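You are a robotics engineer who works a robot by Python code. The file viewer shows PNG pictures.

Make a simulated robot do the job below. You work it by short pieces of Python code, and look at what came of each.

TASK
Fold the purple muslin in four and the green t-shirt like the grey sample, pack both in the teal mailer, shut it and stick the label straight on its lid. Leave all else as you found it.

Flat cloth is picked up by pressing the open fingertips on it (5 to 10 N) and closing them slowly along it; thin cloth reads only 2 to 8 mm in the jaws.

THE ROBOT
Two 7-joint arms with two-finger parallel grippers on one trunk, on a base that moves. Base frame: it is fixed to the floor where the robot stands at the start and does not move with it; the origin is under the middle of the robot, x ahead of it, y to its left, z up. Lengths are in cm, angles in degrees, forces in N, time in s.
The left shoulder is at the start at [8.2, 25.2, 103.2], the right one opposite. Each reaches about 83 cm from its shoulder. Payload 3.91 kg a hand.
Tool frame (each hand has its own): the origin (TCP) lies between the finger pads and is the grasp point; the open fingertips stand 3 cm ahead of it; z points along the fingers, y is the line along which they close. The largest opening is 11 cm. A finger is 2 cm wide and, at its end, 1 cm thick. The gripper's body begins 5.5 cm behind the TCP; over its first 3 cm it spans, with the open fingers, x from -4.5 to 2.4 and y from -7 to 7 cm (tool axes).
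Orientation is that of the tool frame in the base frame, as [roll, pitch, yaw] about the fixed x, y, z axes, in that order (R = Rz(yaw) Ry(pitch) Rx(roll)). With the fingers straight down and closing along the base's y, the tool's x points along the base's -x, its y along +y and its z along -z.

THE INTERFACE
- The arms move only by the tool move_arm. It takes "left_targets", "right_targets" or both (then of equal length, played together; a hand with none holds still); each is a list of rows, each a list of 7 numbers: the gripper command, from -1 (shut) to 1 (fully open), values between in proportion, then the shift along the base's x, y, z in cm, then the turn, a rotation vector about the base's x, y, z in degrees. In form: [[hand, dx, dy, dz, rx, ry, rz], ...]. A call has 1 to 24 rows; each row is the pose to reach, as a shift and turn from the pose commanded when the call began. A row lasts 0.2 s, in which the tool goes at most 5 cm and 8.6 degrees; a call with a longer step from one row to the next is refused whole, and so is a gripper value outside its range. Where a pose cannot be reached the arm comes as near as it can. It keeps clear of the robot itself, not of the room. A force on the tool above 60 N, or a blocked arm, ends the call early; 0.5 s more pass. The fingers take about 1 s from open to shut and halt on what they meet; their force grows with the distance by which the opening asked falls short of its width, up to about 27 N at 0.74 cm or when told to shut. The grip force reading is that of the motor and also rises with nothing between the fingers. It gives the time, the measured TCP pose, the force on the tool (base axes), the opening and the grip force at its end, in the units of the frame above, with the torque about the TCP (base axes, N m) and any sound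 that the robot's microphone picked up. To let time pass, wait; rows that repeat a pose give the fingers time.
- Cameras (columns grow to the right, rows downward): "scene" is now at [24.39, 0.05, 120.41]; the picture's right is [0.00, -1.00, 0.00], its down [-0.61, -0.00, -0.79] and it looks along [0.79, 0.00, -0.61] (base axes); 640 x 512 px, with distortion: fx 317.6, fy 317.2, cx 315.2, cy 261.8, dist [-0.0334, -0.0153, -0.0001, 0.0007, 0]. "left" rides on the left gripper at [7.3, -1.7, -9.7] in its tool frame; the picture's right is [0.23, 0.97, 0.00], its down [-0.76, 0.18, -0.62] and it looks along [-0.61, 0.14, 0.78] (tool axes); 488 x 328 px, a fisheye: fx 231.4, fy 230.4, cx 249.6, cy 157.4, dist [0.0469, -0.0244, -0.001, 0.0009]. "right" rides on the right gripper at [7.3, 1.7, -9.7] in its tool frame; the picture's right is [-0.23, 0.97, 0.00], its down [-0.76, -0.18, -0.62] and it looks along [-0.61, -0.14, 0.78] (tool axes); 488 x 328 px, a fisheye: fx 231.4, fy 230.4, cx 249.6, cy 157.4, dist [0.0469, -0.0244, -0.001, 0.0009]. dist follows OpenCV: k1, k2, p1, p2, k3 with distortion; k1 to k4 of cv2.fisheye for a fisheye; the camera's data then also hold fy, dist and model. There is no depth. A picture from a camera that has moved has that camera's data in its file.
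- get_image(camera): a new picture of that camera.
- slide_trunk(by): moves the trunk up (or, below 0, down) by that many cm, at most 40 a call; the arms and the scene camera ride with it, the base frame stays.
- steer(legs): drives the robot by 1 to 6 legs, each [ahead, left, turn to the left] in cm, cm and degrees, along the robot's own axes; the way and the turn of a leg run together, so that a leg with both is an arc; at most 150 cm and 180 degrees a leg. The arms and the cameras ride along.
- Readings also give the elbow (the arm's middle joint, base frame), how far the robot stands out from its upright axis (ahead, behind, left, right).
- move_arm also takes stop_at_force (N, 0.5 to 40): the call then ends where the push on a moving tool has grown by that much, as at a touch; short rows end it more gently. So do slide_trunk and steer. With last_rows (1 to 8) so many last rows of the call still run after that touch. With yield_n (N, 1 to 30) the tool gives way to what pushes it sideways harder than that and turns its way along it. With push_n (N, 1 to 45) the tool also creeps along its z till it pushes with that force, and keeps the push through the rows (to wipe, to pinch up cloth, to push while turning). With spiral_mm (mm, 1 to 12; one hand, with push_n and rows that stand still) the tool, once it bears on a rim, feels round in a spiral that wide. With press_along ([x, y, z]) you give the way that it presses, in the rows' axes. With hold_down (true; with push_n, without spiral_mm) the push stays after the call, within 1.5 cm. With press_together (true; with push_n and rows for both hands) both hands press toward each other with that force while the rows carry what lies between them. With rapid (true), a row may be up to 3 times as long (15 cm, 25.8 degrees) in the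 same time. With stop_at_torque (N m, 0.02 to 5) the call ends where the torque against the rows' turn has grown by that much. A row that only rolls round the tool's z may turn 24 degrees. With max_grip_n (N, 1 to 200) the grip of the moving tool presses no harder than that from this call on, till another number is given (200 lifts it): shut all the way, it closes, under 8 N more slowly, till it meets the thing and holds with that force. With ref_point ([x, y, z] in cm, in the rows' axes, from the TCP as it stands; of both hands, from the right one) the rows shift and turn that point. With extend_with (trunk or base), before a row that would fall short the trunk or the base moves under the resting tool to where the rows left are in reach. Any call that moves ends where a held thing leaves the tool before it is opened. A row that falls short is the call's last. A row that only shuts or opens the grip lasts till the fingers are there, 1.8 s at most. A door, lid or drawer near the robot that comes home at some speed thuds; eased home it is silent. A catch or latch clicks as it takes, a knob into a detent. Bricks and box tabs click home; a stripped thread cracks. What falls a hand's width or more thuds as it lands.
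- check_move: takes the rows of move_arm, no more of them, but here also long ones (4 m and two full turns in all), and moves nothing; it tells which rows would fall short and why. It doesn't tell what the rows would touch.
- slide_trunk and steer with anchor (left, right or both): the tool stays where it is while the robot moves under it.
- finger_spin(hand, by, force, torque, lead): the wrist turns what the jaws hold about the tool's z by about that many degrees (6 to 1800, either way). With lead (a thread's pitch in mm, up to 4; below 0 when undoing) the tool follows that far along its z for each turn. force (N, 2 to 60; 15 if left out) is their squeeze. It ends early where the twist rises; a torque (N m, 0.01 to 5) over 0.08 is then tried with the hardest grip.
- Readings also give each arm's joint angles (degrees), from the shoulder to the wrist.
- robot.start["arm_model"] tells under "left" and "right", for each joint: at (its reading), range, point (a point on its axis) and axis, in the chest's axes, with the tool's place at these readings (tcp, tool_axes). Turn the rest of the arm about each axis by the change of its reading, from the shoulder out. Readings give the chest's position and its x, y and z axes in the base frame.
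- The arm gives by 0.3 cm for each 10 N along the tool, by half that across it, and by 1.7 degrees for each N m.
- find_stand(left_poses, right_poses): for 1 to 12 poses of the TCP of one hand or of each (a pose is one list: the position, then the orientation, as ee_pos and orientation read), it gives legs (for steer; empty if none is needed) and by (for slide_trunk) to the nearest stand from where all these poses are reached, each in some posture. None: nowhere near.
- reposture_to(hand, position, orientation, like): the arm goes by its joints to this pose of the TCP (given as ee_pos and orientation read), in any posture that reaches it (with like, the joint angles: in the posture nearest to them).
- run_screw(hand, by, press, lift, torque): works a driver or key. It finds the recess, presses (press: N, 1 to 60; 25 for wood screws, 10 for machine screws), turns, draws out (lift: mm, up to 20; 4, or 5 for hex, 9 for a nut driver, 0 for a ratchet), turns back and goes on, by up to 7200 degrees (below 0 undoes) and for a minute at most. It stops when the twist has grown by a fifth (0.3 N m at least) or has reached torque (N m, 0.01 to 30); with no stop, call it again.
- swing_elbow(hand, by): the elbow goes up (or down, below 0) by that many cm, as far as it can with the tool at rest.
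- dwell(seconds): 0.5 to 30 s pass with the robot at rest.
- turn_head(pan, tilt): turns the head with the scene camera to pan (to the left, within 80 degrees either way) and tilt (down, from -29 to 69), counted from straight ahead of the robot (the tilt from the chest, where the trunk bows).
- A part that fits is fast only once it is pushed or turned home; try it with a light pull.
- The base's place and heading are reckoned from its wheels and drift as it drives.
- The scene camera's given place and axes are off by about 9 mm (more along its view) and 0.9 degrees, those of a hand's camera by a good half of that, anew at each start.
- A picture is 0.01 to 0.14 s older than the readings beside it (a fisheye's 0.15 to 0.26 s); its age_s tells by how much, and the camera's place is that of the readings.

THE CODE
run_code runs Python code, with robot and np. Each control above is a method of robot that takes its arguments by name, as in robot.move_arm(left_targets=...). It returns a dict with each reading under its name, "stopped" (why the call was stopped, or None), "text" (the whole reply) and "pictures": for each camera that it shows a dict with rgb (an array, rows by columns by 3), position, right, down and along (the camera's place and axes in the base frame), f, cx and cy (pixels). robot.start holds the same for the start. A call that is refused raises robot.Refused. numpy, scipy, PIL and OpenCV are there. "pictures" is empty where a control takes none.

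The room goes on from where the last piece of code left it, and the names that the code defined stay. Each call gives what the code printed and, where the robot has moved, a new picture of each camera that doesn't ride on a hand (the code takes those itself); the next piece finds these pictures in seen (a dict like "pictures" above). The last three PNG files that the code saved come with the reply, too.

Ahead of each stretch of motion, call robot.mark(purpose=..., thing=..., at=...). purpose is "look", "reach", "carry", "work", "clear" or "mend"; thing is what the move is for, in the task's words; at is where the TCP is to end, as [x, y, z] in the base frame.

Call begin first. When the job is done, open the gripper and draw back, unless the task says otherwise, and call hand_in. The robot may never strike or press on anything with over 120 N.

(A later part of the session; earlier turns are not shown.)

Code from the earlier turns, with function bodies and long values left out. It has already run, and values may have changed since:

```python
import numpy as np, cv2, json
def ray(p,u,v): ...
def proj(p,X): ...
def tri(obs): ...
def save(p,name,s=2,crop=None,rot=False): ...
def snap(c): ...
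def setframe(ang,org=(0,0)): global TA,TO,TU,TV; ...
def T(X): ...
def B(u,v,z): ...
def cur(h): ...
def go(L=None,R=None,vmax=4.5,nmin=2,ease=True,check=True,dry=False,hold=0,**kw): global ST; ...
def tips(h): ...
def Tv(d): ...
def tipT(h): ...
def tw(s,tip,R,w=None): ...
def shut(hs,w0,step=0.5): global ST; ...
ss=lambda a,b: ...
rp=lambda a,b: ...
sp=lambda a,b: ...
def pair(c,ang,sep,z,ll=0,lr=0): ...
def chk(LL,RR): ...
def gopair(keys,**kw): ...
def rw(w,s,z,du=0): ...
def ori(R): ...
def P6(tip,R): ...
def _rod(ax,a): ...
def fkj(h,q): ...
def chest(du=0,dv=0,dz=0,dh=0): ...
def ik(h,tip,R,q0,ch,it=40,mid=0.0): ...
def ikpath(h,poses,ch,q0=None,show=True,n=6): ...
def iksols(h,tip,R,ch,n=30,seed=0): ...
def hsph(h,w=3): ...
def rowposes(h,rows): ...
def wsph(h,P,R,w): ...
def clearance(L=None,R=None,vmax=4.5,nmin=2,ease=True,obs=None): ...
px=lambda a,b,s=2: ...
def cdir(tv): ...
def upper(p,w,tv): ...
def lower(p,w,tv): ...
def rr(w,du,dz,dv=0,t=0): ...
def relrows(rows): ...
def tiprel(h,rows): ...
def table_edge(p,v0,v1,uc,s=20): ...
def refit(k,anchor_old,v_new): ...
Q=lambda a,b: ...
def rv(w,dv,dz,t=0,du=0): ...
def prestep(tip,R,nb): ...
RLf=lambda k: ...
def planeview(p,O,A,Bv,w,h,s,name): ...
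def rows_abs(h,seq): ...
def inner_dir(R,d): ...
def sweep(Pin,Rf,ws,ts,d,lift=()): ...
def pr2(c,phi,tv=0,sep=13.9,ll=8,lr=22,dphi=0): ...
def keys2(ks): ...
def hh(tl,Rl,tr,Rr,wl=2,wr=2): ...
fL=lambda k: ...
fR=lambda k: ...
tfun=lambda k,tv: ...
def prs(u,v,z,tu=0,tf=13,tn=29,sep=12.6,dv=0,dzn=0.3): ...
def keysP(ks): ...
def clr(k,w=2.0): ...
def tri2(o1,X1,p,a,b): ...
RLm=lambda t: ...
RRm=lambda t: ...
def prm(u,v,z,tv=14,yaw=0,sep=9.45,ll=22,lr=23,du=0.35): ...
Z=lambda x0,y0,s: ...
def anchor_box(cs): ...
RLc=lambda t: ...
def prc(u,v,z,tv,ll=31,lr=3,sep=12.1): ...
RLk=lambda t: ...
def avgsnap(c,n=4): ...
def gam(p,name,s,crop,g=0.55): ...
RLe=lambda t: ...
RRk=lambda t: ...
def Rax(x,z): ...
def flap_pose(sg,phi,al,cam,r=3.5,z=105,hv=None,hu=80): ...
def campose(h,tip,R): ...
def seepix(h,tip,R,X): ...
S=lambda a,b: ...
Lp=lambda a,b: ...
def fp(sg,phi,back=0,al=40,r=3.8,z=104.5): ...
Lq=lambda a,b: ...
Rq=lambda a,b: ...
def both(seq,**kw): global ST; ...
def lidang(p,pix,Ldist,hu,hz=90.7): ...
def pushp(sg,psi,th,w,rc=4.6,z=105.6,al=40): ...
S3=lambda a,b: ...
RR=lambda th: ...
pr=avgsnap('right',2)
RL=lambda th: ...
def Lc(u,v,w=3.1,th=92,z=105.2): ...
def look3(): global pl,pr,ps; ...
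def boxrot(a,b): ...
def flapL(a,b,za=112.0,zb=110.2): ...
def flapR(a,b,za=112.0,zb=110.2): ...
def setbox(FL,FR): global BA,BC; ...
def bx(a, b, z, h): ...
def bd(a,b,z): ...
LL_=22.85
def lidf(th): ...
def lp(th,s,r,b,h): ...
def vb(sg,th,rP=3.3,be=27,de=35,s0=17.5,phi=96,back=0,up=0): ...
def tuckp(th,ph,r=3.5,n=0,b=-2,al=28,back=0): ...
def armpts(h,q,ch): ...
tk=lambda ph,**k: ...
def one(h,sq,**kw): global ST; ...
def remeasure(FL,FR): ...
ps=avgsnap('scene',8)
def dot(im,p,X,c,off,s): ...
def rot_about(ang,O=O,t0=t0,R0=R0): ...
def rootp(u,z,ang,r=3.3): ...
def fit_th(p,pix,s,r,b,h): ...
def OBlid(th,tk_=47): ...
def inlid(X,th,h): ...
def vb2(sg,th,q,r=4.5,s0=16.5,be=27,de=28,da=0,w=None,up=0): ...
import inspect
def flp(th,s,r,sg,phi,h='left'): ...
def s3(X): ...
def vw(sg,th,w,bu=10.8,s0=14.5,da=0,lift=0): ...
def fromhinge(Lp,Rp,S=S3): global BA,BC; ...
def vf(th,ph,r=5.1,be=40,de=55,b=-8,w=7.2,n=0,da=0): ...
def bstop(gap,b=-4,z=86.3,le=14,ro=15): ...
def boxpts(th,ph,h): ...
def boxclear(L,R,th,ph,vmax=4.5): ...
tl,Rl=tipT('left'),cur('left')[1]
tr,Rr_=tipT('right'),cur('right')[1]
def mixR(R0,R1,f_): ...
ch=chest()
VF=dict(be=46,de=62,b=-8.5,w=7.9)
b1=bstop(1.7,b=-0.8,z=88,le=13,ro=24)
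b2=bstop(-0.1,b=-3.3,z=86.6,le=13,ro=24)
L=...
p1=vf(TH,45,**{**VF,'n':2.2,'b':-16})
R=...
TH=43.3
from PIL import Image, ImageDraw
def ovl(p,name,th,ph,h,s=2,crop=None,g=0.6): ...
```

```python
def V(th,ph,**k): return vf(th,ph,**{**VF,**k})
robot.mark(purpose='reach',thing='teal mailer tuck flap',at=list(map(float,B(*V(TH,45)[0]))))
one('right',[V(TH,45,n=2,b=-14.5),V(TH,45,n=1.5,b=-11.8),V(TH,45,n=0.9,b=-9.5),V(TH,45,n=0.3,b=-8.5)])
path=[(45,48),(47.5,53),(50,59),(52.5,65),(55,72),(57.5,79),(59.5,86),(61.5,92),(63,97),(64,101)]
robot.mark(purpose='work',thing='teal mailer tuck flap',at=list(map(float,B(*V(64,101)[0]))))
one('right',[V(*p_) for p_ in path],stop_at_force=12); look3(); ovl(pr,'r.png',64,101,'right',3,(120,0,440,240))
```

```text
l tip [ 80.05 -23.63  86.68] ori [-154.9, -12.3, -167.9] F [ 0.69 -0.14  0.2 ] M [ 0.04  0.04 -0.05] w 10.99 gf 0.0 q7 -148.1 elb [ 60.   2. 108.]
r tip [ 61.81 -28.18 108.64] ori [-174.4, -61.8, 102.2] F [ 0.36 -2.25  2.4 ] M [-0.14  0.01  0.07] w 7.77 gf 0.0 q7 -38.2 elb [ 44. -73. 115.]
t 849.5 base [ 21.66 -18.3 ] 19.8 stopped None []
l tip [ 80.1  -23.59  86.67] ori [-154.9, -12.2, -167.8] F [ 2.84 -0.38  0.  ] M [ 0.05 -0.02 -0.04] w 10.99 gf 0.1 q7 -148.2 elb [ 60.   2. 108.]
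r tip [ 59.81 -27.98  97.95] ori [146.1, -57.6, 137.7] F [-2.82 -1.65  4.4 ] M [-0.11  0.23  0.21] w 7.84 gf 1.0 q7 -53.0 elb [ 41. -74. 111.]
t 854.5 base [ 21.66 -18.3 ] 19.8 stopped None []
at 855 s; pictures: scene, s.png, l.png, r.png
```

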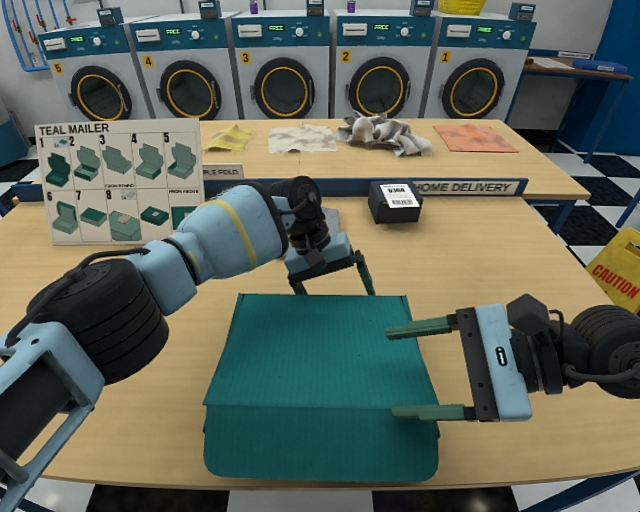

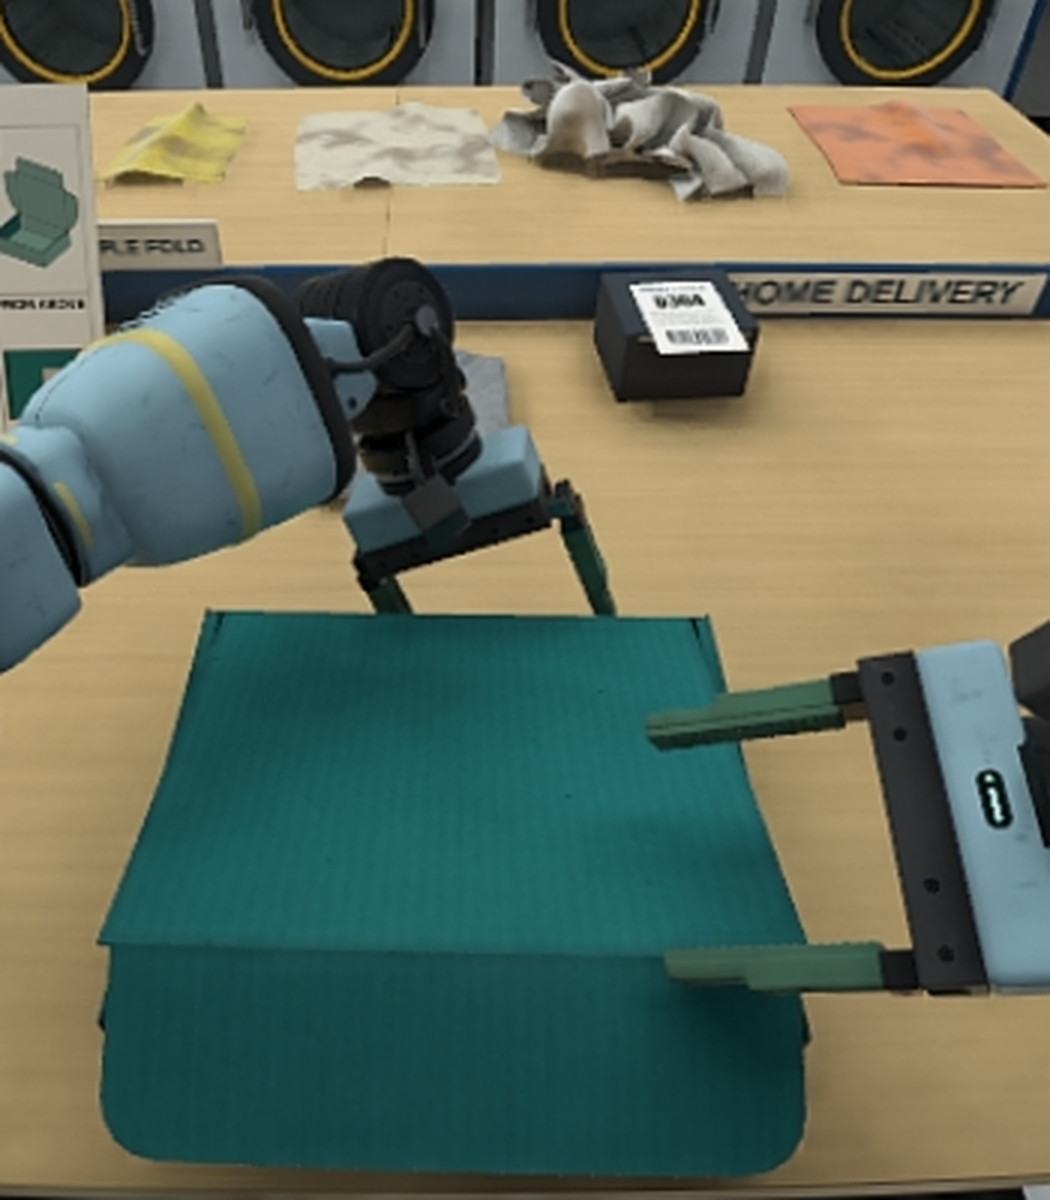

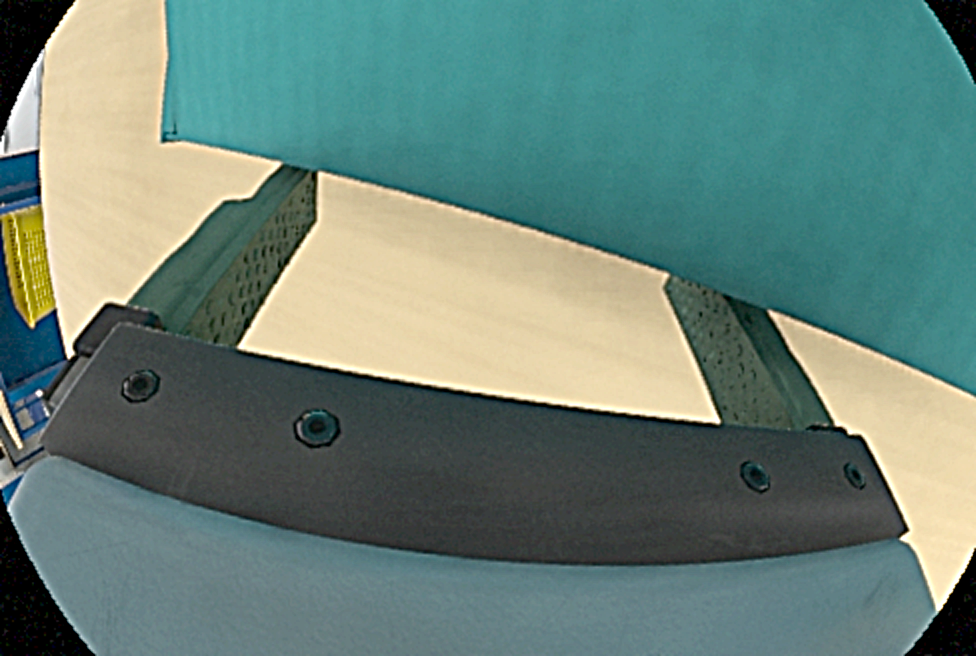

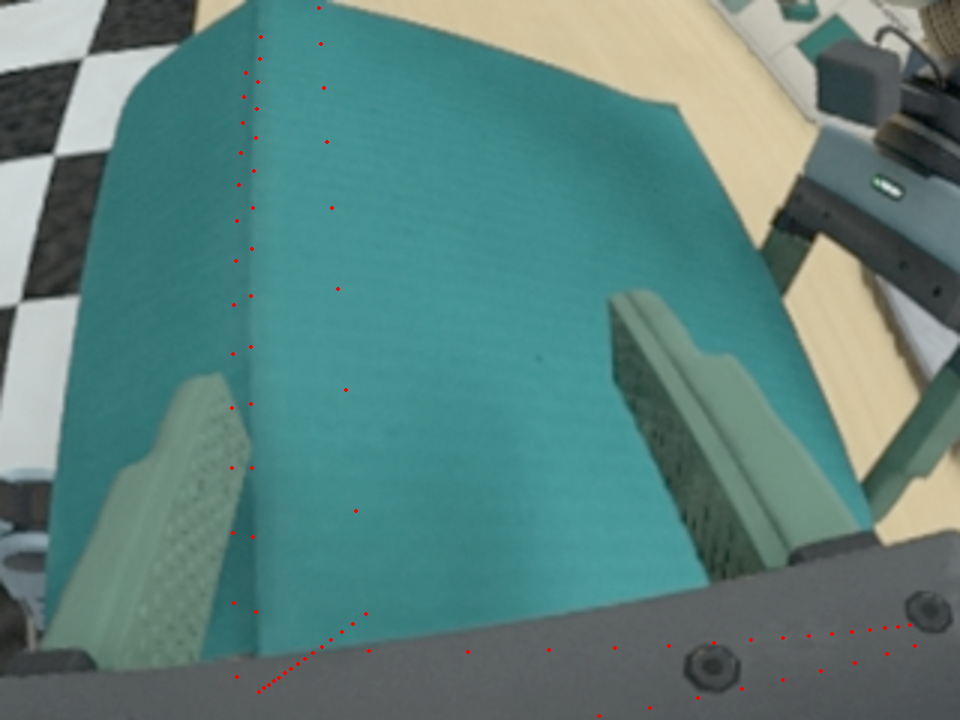

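```python
fromhinge((207,610),(708,617))
print(fit_th(ps,np.array(S3(98,941)),22.85,0,13.6,'left'))
TH=fit_th(ps,np.array(S3(98,941)),22.85,0,13.6,'left')[0]
for ph in (44,48,52,56): print(ph,s3(lp(TH,LL_,0,10,'left')+7.6*lidf(TH+ph)[0]),s3(lp(TH,LL_,0,-10,'left')+7.6*lidf(TH+ph)[0]))
print([inlid(T(x),TH,'right') for x in tips('right')])
ovl(pr,'r.png',TH,48,'right',2); ovl(ps,'s.png',TH,48,'left',3,(160,270,560,500))
```

```text
[[ 78.98  -5.04  90.7 ]
 [ 78.32 -34.52  90.7 ]] width 29.49
box centre [ 67.2  -19.53] rot -1.3
(np.float64(76.2), np.float64(0.4))
44 [ 173. 1163.] [ 724. 1177.]
48 [ 177. 1157.] [ 720. 1171.]
52 [ 181. 1151.] [ 716. 1165.]
56 [ 185. 1144.] [ 712. 1157.]
[array([23.82, -1.27, -7.43]), array([22.91,  0.24, -8.37]), array([17.11, -5.33, -7.47]), array([16.2 , -3.82, -8.4 ])]
at 855 s; pictures: r.png, s.png
```

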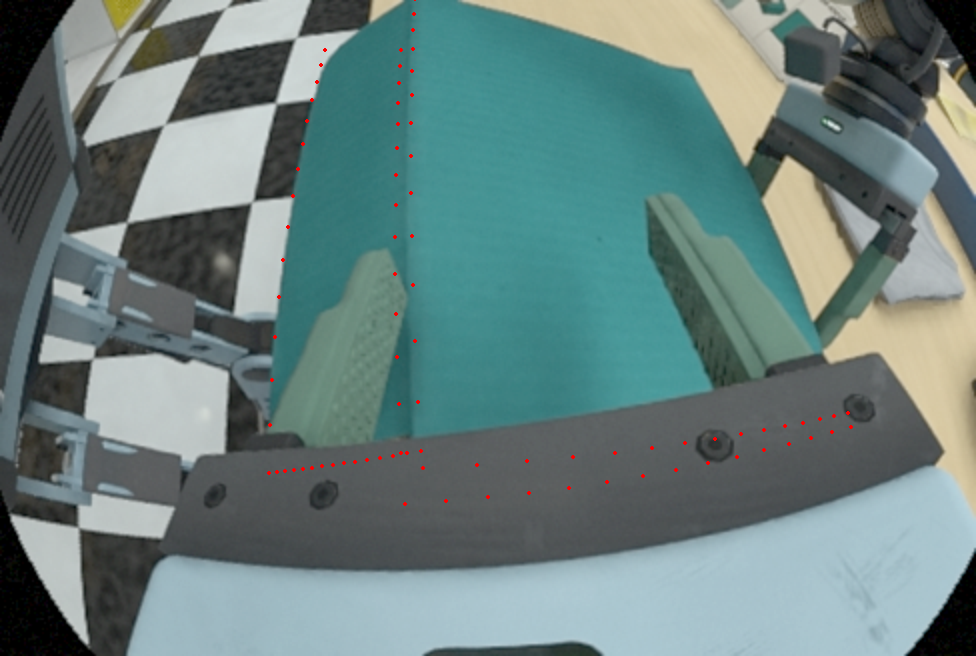

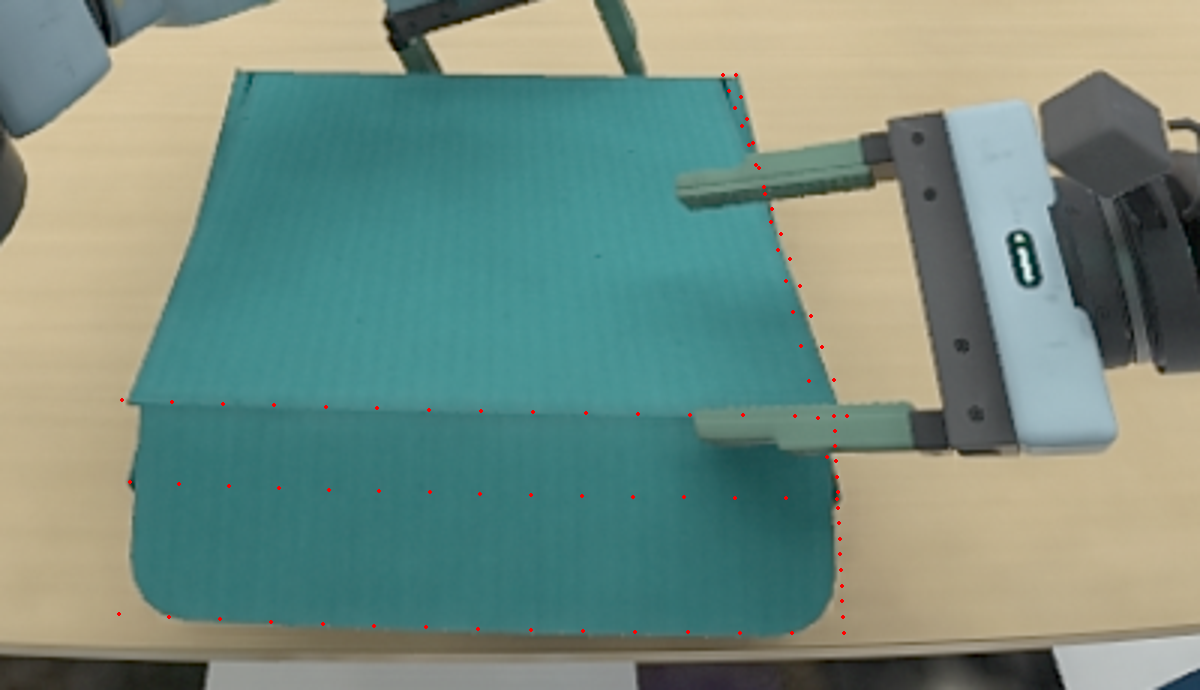

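```python
from scipy.optimize import brentq
def vg(th,Ps,Pr,be,w,de=70,b=-9.2):
    "lower finger's leading corner at lid coordinates (Ps,Pr)"
    S_,Rn=lidf(th); Lf=bd(0,1,0); bb=np.radians(be); d=np.radians(de)
    z0=np.sin(bb)*Rn-np.cos(bb)*S_; y=np.cos(bb)*Rn+np.sin(bb)*S_; z=np.cos(d)*z0+np.sin(d)*Lf; x=np.cos(d)*Lf-np.sin(d)*z0
    return lp(th,Ps,Pr,b,'right')-w/2*y+1.0*x,Rax(x,z),w
def vpp(ph,d=1.0,gap=0,g=0.25,w=11):
    p=np.radians(ph); E=np.array([LL_+7.6*np.cos(p),7.6*np.sin(p)])+0.15*np.array([np.sin(p),-np.cos(p)])
    def P(be):
        b=np.radians(be)
        if d>=0: return E+d*np.array([-np.cos(b),np.sin(b)])+gap*np.array([np.sin(b),np.cos(b)])
        return E+d*np.array([np.cos(p),np.sin(p)])+gap*np.array([np.sin(b),np.cos(b)])
    be=brentq(lambda be:P(be)[1]-w*np.cos(np.radians(be))+g,5,89)
    return (*P(be),be,w)
def VP(th,ph,de=70,b=-9.2,**k): return vg(th,*vpp(ph,**k),de=de,b=b)
for a_ in ((45,1,1.5),(45,1,0),(60,1,0),(75,1,0),(90,1,0),(104,1,0)): print(a_,np.round(vpp(a_[0],d=a_[1],gap=a_[2]),2))
print(np.round(vpp(104,d=-2.3,w=8),2))
for de in (70,76):
  for th0 in (60,):
    sq=[VP(th0,45,gap=1.5,de=de),VP(th0,45,de=de),VP(th0+1,75,de=de),VP(62,104,de=de),VP(66,104,d=-2.3,w=8,de=de),VP(74,104,d=-2.3,w=8,de=de)]
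    print(de,robot.check_move(right_targets=rows_abs('right',sq))['text']); ikpath('right',[s[:2] for s in sq],chest())
```

```text
(45, 1, 1.5) [28.8   7.01 48.71 11.  ]
(45, 1, 0) [27.75  6.09 54.83 11.  ]
(60, 1, 0) [26.1   7.24 47.09 11.  ]
(75, 1, 0) [24.21  7.97 41.67 11.  ]
(90, 1, 0) [22.23  8.24 39.51 11.  ]
(104, 1, 0) [20.4   8.07 40.89 11.  ]
[21.71  5.18 47.27  8.  ]
70 every row is in reach
  r [ 55. -29. 101.] [ 91.  77. -80. 140. -52.  26. -68.] err 0.0 elb [ 37. -76. 111.]
  r [ 57. -29. 101.] [ 92.  74. -79. 136. -48.  29. -66.] err 0.0 elb [ 39. -75. 111.]
  r [ 58. -29.  98.] [ 86.  73. -79. 135. -52.  23. -81.] err 0.0 elb [ 38. -75. 110.]
  r [ 62. -29.  96.] [ 83.  69. -77. 127. -49.  25. -89.] err 0.0 elb [ 40. -74. 108.]
  r [ 60. -29.  97.] [ 84.  71. -78. 130. -50.  25. -84.] err 0.0 elb [ 39. -74. 109.]
  r [ 59. -29.  94.] [ 77.  71. -77. 131. -51.  20. -97.] err 0.0 elb [ 38. -74. 107.]
76 every row is in reach
  r [ 55. -29. 101.] [ 82.  77. -74. 138. -38.  26. -86.] err 0.0 elb [ 37. -76. 110.]
  r [ 57. -29. 101.] [ 83.  74. -75. 134. -36.  29. -81.] err 0.0 elb [ 38. -75. 110.]
  r [ 58. -29.  98.] [ 77.  73. -72. 132. -37.  26. -98.] err 0.0 elb [ 38. -75. 108.]
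  r [ 62. -29.  96.] [  75.   68.  -71.  124.  -36.   29. -103.] err 0.0 elb [ 40. -74. 106.]
  r [ 60. -29.  97.] [  76.   70.  -72.  127.  -36.   28. -100.] err 0.0 elb [ 39. -74. 107.]
  r [ 59. -29.  94.] [  68.   70.  -69.  127.  -36.   25. -113.] err 0.0 elb [ 38. -74. 106.]
at 855 s; pictures: scene
```

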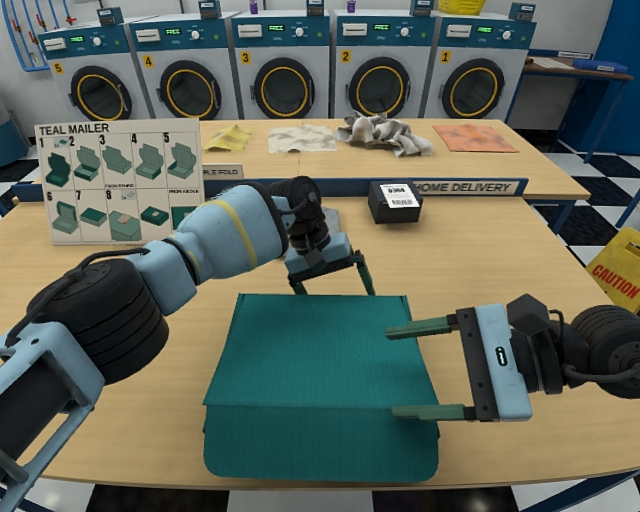

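```python
DE=68
p1=VP(61,45,gap=1.3,de=DE)
robot.mark(purpose='mend',thing='teal mailer tuck flap',at=list(map(float,B(*p1[0]))))
tr,Rr_=tipT('right'),cur('right')[1]
go(None,[tw(0.45,(tr+p1[0])/2+[0,0,0.6],mixR(Rr_,p1[1],0.45),10.5),tw(1,*p1)],vmax=1.4); look3(); ovl(pr,'r.png',61,45,'right',2)
```

```text
rows 6
l tip [ 80.07 -23.62  86.66] ori [-154.9, -12.3, -167.8] F [ 1.13 -0.4   0.2 ] M [ 0.07  0.01 -0.06] w 10.99 gf 0.0 q7 -148.2 elb [ 60.   2. 109.]
r tip [ 55.58 -28.86 100.5 ] ori [150.7, -64.7, 135.0] F [ 0.46 -2.29  2.6 ] M [-0.2   0.04  0.1 ] w 10.95 gf 0.2 q7 -62.4 elb [ 38. -76. 112.]
t 856.0 base [ 21.66 -18.3 ] 19.8 stopped None []
at 856 s; pictures: scene, s.png, l.png, r.png
```

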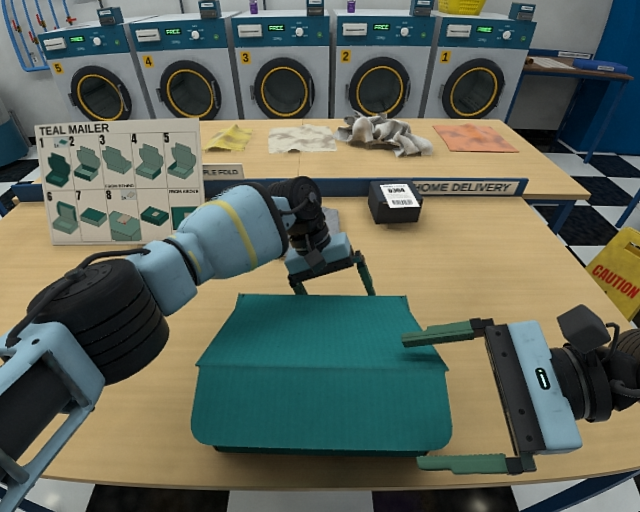

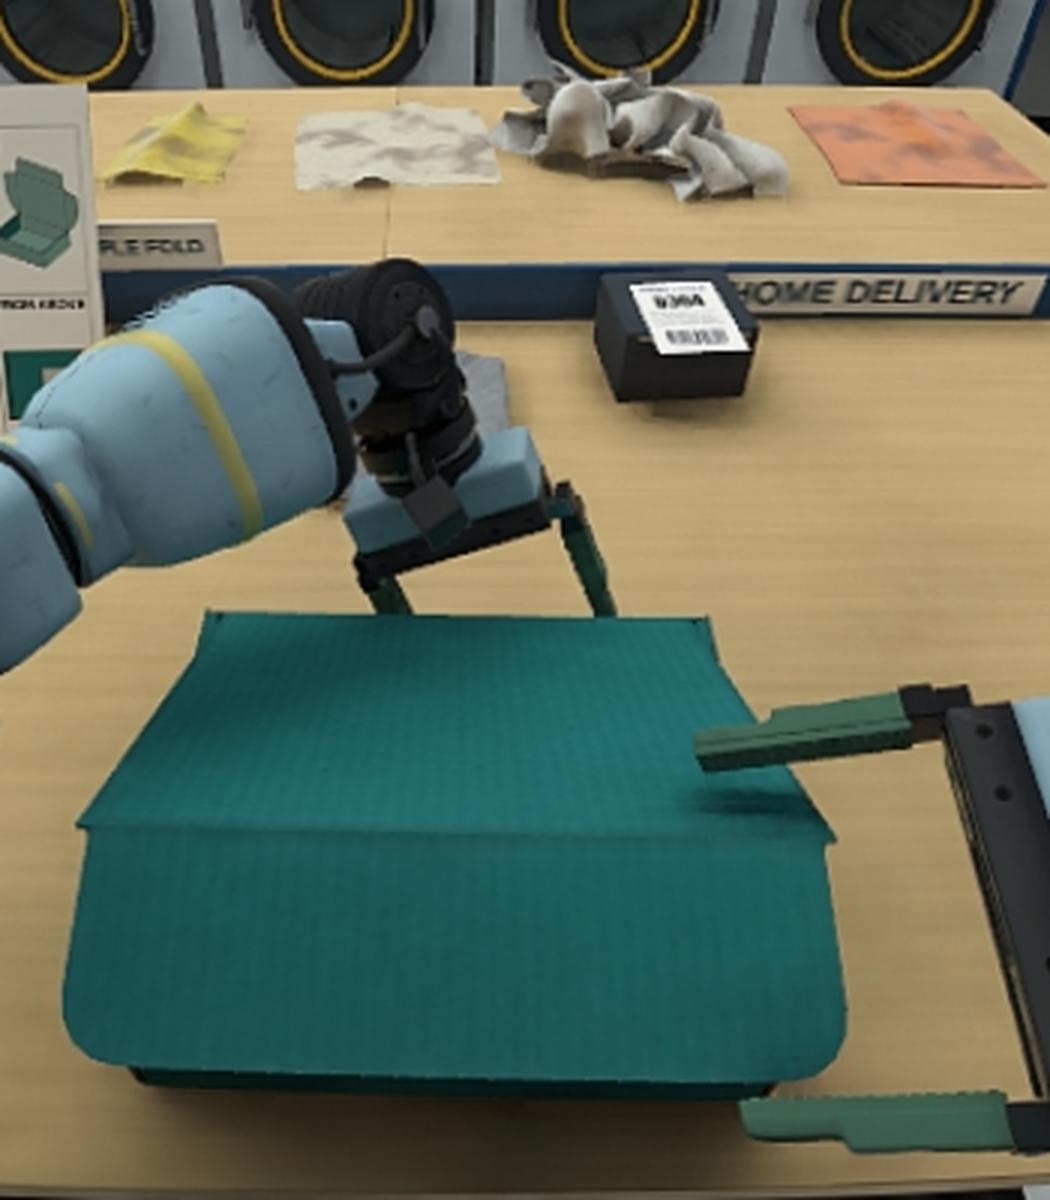

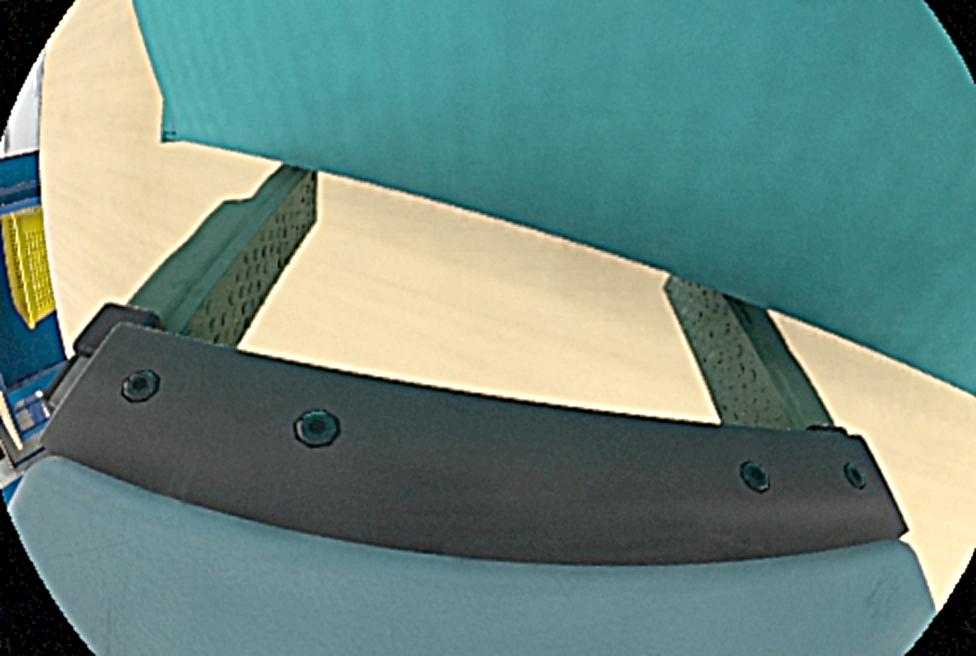

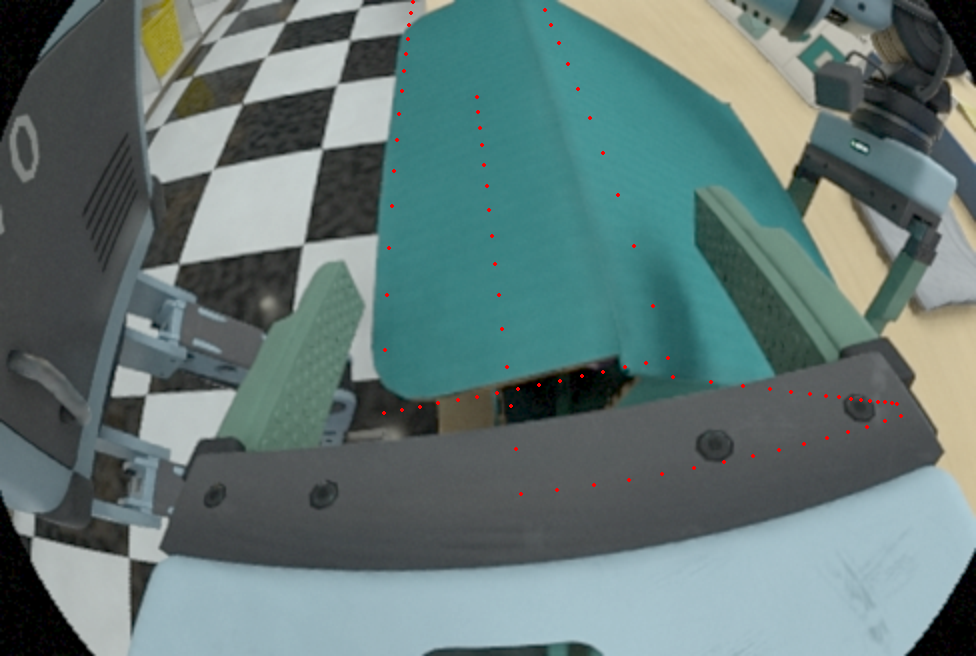

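```python
fromhinge((207,610),(709,618))
print(fit_th(ps,np.array(S3(77,825)),22.85,0,13.6,'left'),fit_th(ps,np.array(S3(836,841)),22.85,0,-13.6,'left'))
TH=65
for ph in (42,45,48): print(ph,s3(lp(TH,LL_,0,10,'left')+7.6*lidf(TH+ph)[0]),s3(lp(TH,LL_,0,-10,'left')+7.6*lidf(TH+ph)[0]))
print([inlid(T(x),TH,'right') for x in tips('right')])
ovl(pr,'r.png',TH,45,'right',3,(120,20,440,260))
```

```text
[[ 79.01  -5.03  90.7 ]
 [ 78.28 -34.58  90.7 ]] width 29.56
box centre [ 67.2  -19.52] rot -1.4
(np.float64(62.2), np.float64(0.2)) (np.float64(62.2), np.float64(1.1))
42 [ 141. 1090.] [ 755. 1107.]
45 [ 145. 1089.] [ 752. 1106.]
48 [ 148. 1088.] [ 748. 1105.]
[array([29.91,  3.4 , -8.53]), array([28.8 ,  4.88, -9.3 ]), array([21.18, -3.2 , -8.56]), array([20.06, -1.73, -9.32])]
at 856 s; pictures: r.png
```

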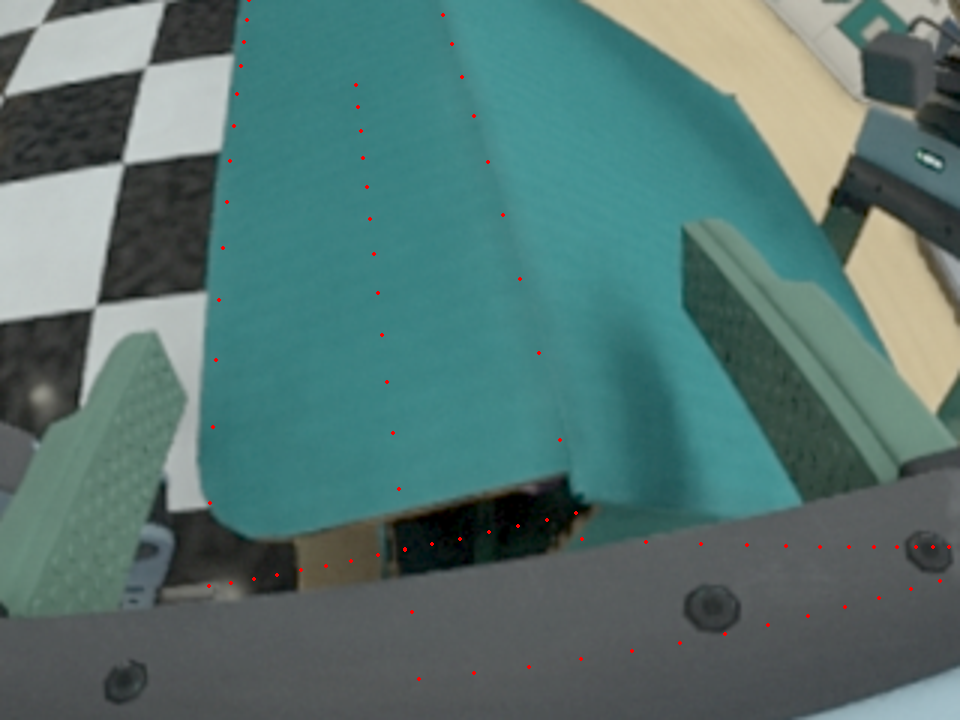

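```python
look3()
ovl(pr,'r.png',62.2,45,'right',3,(120,20,440,260)); ovl(ps,'s.png',62.2,45,'left',3,(160,270,560,500))
print(pr.get('age_s'),T(pr['position']),T(ps['position']))
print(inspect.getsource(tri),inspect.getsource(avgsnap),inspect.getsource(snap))
```

```text
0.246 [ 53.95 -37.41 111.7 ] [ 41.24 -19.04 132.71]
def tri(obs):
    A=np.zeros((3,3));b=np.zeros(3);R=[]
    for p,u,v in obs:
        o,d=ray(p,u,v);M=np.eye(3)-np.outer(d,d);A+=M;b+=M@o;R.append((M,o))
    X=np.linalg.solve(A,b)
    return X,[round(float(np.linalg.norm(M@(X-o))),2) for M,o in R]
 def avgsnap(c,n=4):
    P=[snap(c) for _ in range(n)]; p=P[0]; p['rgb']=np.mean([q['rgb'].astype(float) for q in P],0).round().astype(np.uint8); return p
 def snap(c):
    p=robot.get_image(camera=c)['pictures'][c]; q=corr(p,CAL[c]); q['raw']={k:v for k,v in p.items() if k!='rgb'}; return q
at 856 s; pictures: l.png, r.png, s.png
```

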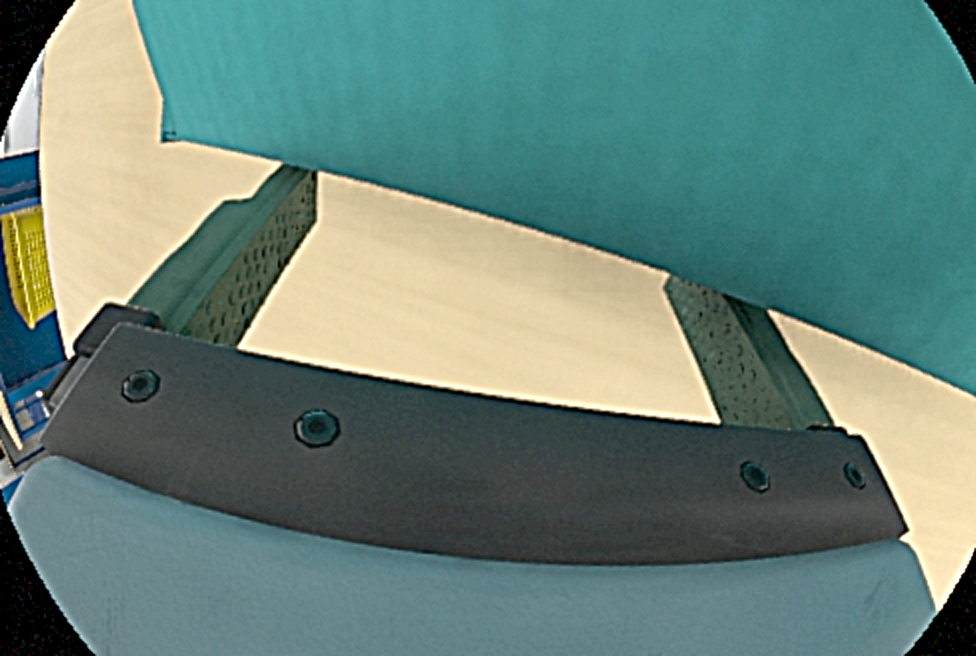

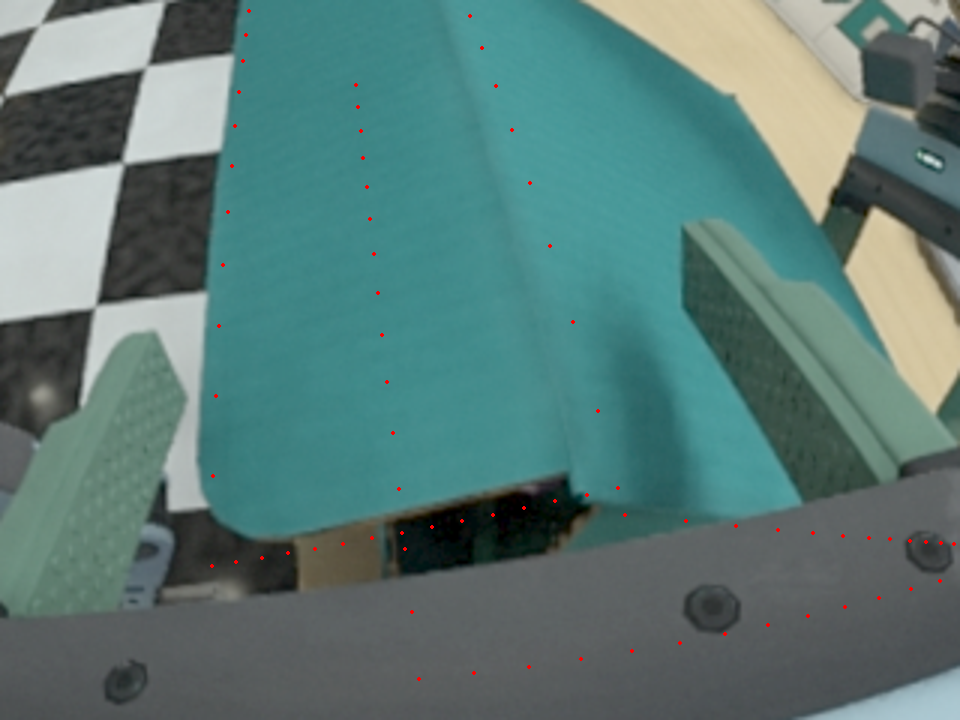

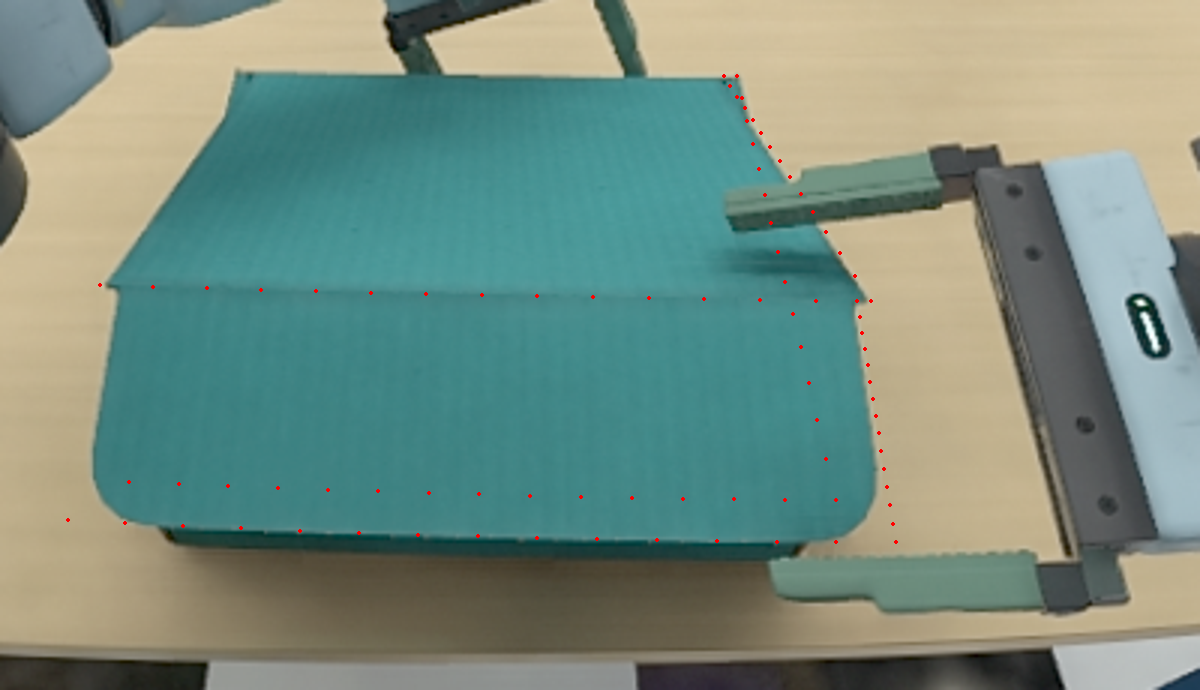

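```python
from scipy.optimize import least_squares
def R3(a,b): return np.array([a/3+120-0.5,b/3+20-0.5])
def SS(a,b): return np.array([a/3+160-0.5,b/3+270-0.5])
for x in tips('right'): print(((proj(ps,x+0.7*TV)[0]+0.5-[160,270])*3).round(0),end=' ')
print()
def linedist(p,pix,A,Bq):
    o,d=ray(p,*pix); o=T(o); d=Tv(d); n=np.cross(d,Bq-A); n/=np.linalg.norm(n); return (A-o)@n
def res(x):
    off=x[:3]; th,ph=x[3],x[4]; e=lidf(th+ph)[0]; r=[]
    c=lambda b,h:lp(th,LL_,0,b,h); t=lambda b,h:lp(th,LL_,0,b,h)+7.6*e
    for pix in ((443,20),(500,195),(555,390)): r.append(linedist(pr,R3(*pix),c(-10,'right')-off,c(10,'right')-off))
    for pix in ((240,10),(215,210),(200,420)): r.append(linedist(pr,R3(*pix),t(-10,'right')-off,t(10,'right')-off))
    for pix in ((300,535),(560,475)): r.append(linedist(pr,R3(*pix),c(-13.15,'right')-off,t(-13.0,'right')-off))
    for pix in ((108,285),(866,301)): r.append(linedist(ps,SS(*pix),c(-10,'left'),c(10,'left')))
    for pix in ((200,527),(760,543)): r.append(linedist(ps,SS(*pix),t(-10,'left'),t(10,'left')))
    tp=[T(q)+off+[0,0.7,0] for q in tips('right')]
    for X,pix in zip(tp,((772,562),(769,561),(726,205),(733,231))):
        if pix[0] in(733,769): r+=list((proj(ps,B(*X))[0]-SS(*pix))*0.1)
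    return np.array(r)
s_=least_squares(res,[0,0,0,62.2,45]); print(s_.x.round(2),res(s_.x).round(2))
save(ps,'a.png',8,(380,315,480,480))
```

```text
[758. 567.] [768. 572.] [717. 224.] [727. 242.] 
[ 0.53 -0.18  0.07 62.53 47.58] [ 0.2   0.1   0.04  0.03  0.02  0.    0.09 -0.03 -0.12 -0.12 -0.06 -0.04  0.05 -0.27 -0.13 -0.08]
at 856 s; pictures: a.png
```

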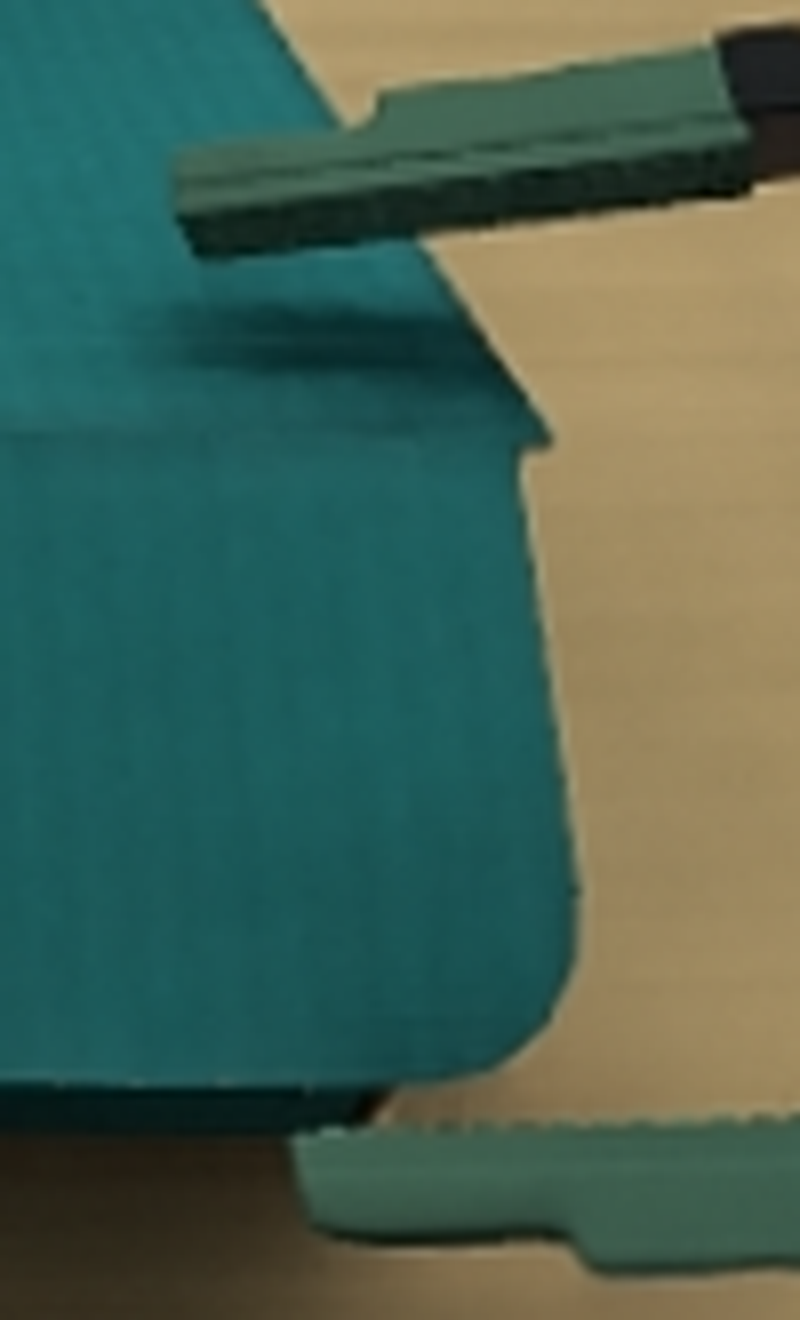

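```python
ROFF=np.array([-0.5,0.2,-0.05])
def VQ(th,ph,**k):
    t,R_,w=VP(th,ph,**{**dict(de=DE,b=-9.0,d=1.1,g=0.35),**k}); return t+ROFF,R_,w
sq=[VQ(62.5,47.5,gap=0.3)]+[VQ(62.5,ph) for ph in (48,52,58,64,70,76,82,88,93,97)]
robot.mark(purpose='work',thing='teal mailer tuck flap',at=list(map(float,B(*sq[-1][0]))))
one('right',sq,stop_at_force=12); look3()
def ovr(th,ph,name='r.png',s=2,crop=None):
    q=dict(pr); q['position']=np.array(pr['position'])-(ROFF[0]*TU+ROFF[1]*TV+np.array([0,0,ROFF[2]])); ovl(q,name,th,ph,'right',s,crop)
ovr(62.5,97)
```

```text
l tip [ 80.07 -23.62  86.65] ori [-154.9, -12.3, -167.8] F [ 0.75 -0.27  0.  ] M [ 0.05  0.02 -0.03] w 10.99 gf 0.0 q7 -148.2 elb [ 60.   2. 109.]
r tip [ 60.09 -28.53  96.27] ori [130.2, -58.1, 153.5] F [ 0.68 -2.26  2.6 ] M [-0.21  0.06  0.16] w 10.95 gf 0.0 q7 -81.9 elb [ 40. -74. 109.]
t 859.2 base [ 21.66 -18.3 ] 19.8 stopped None []
at 859 s; pictures: scene, s.png, l.png, r.png
```

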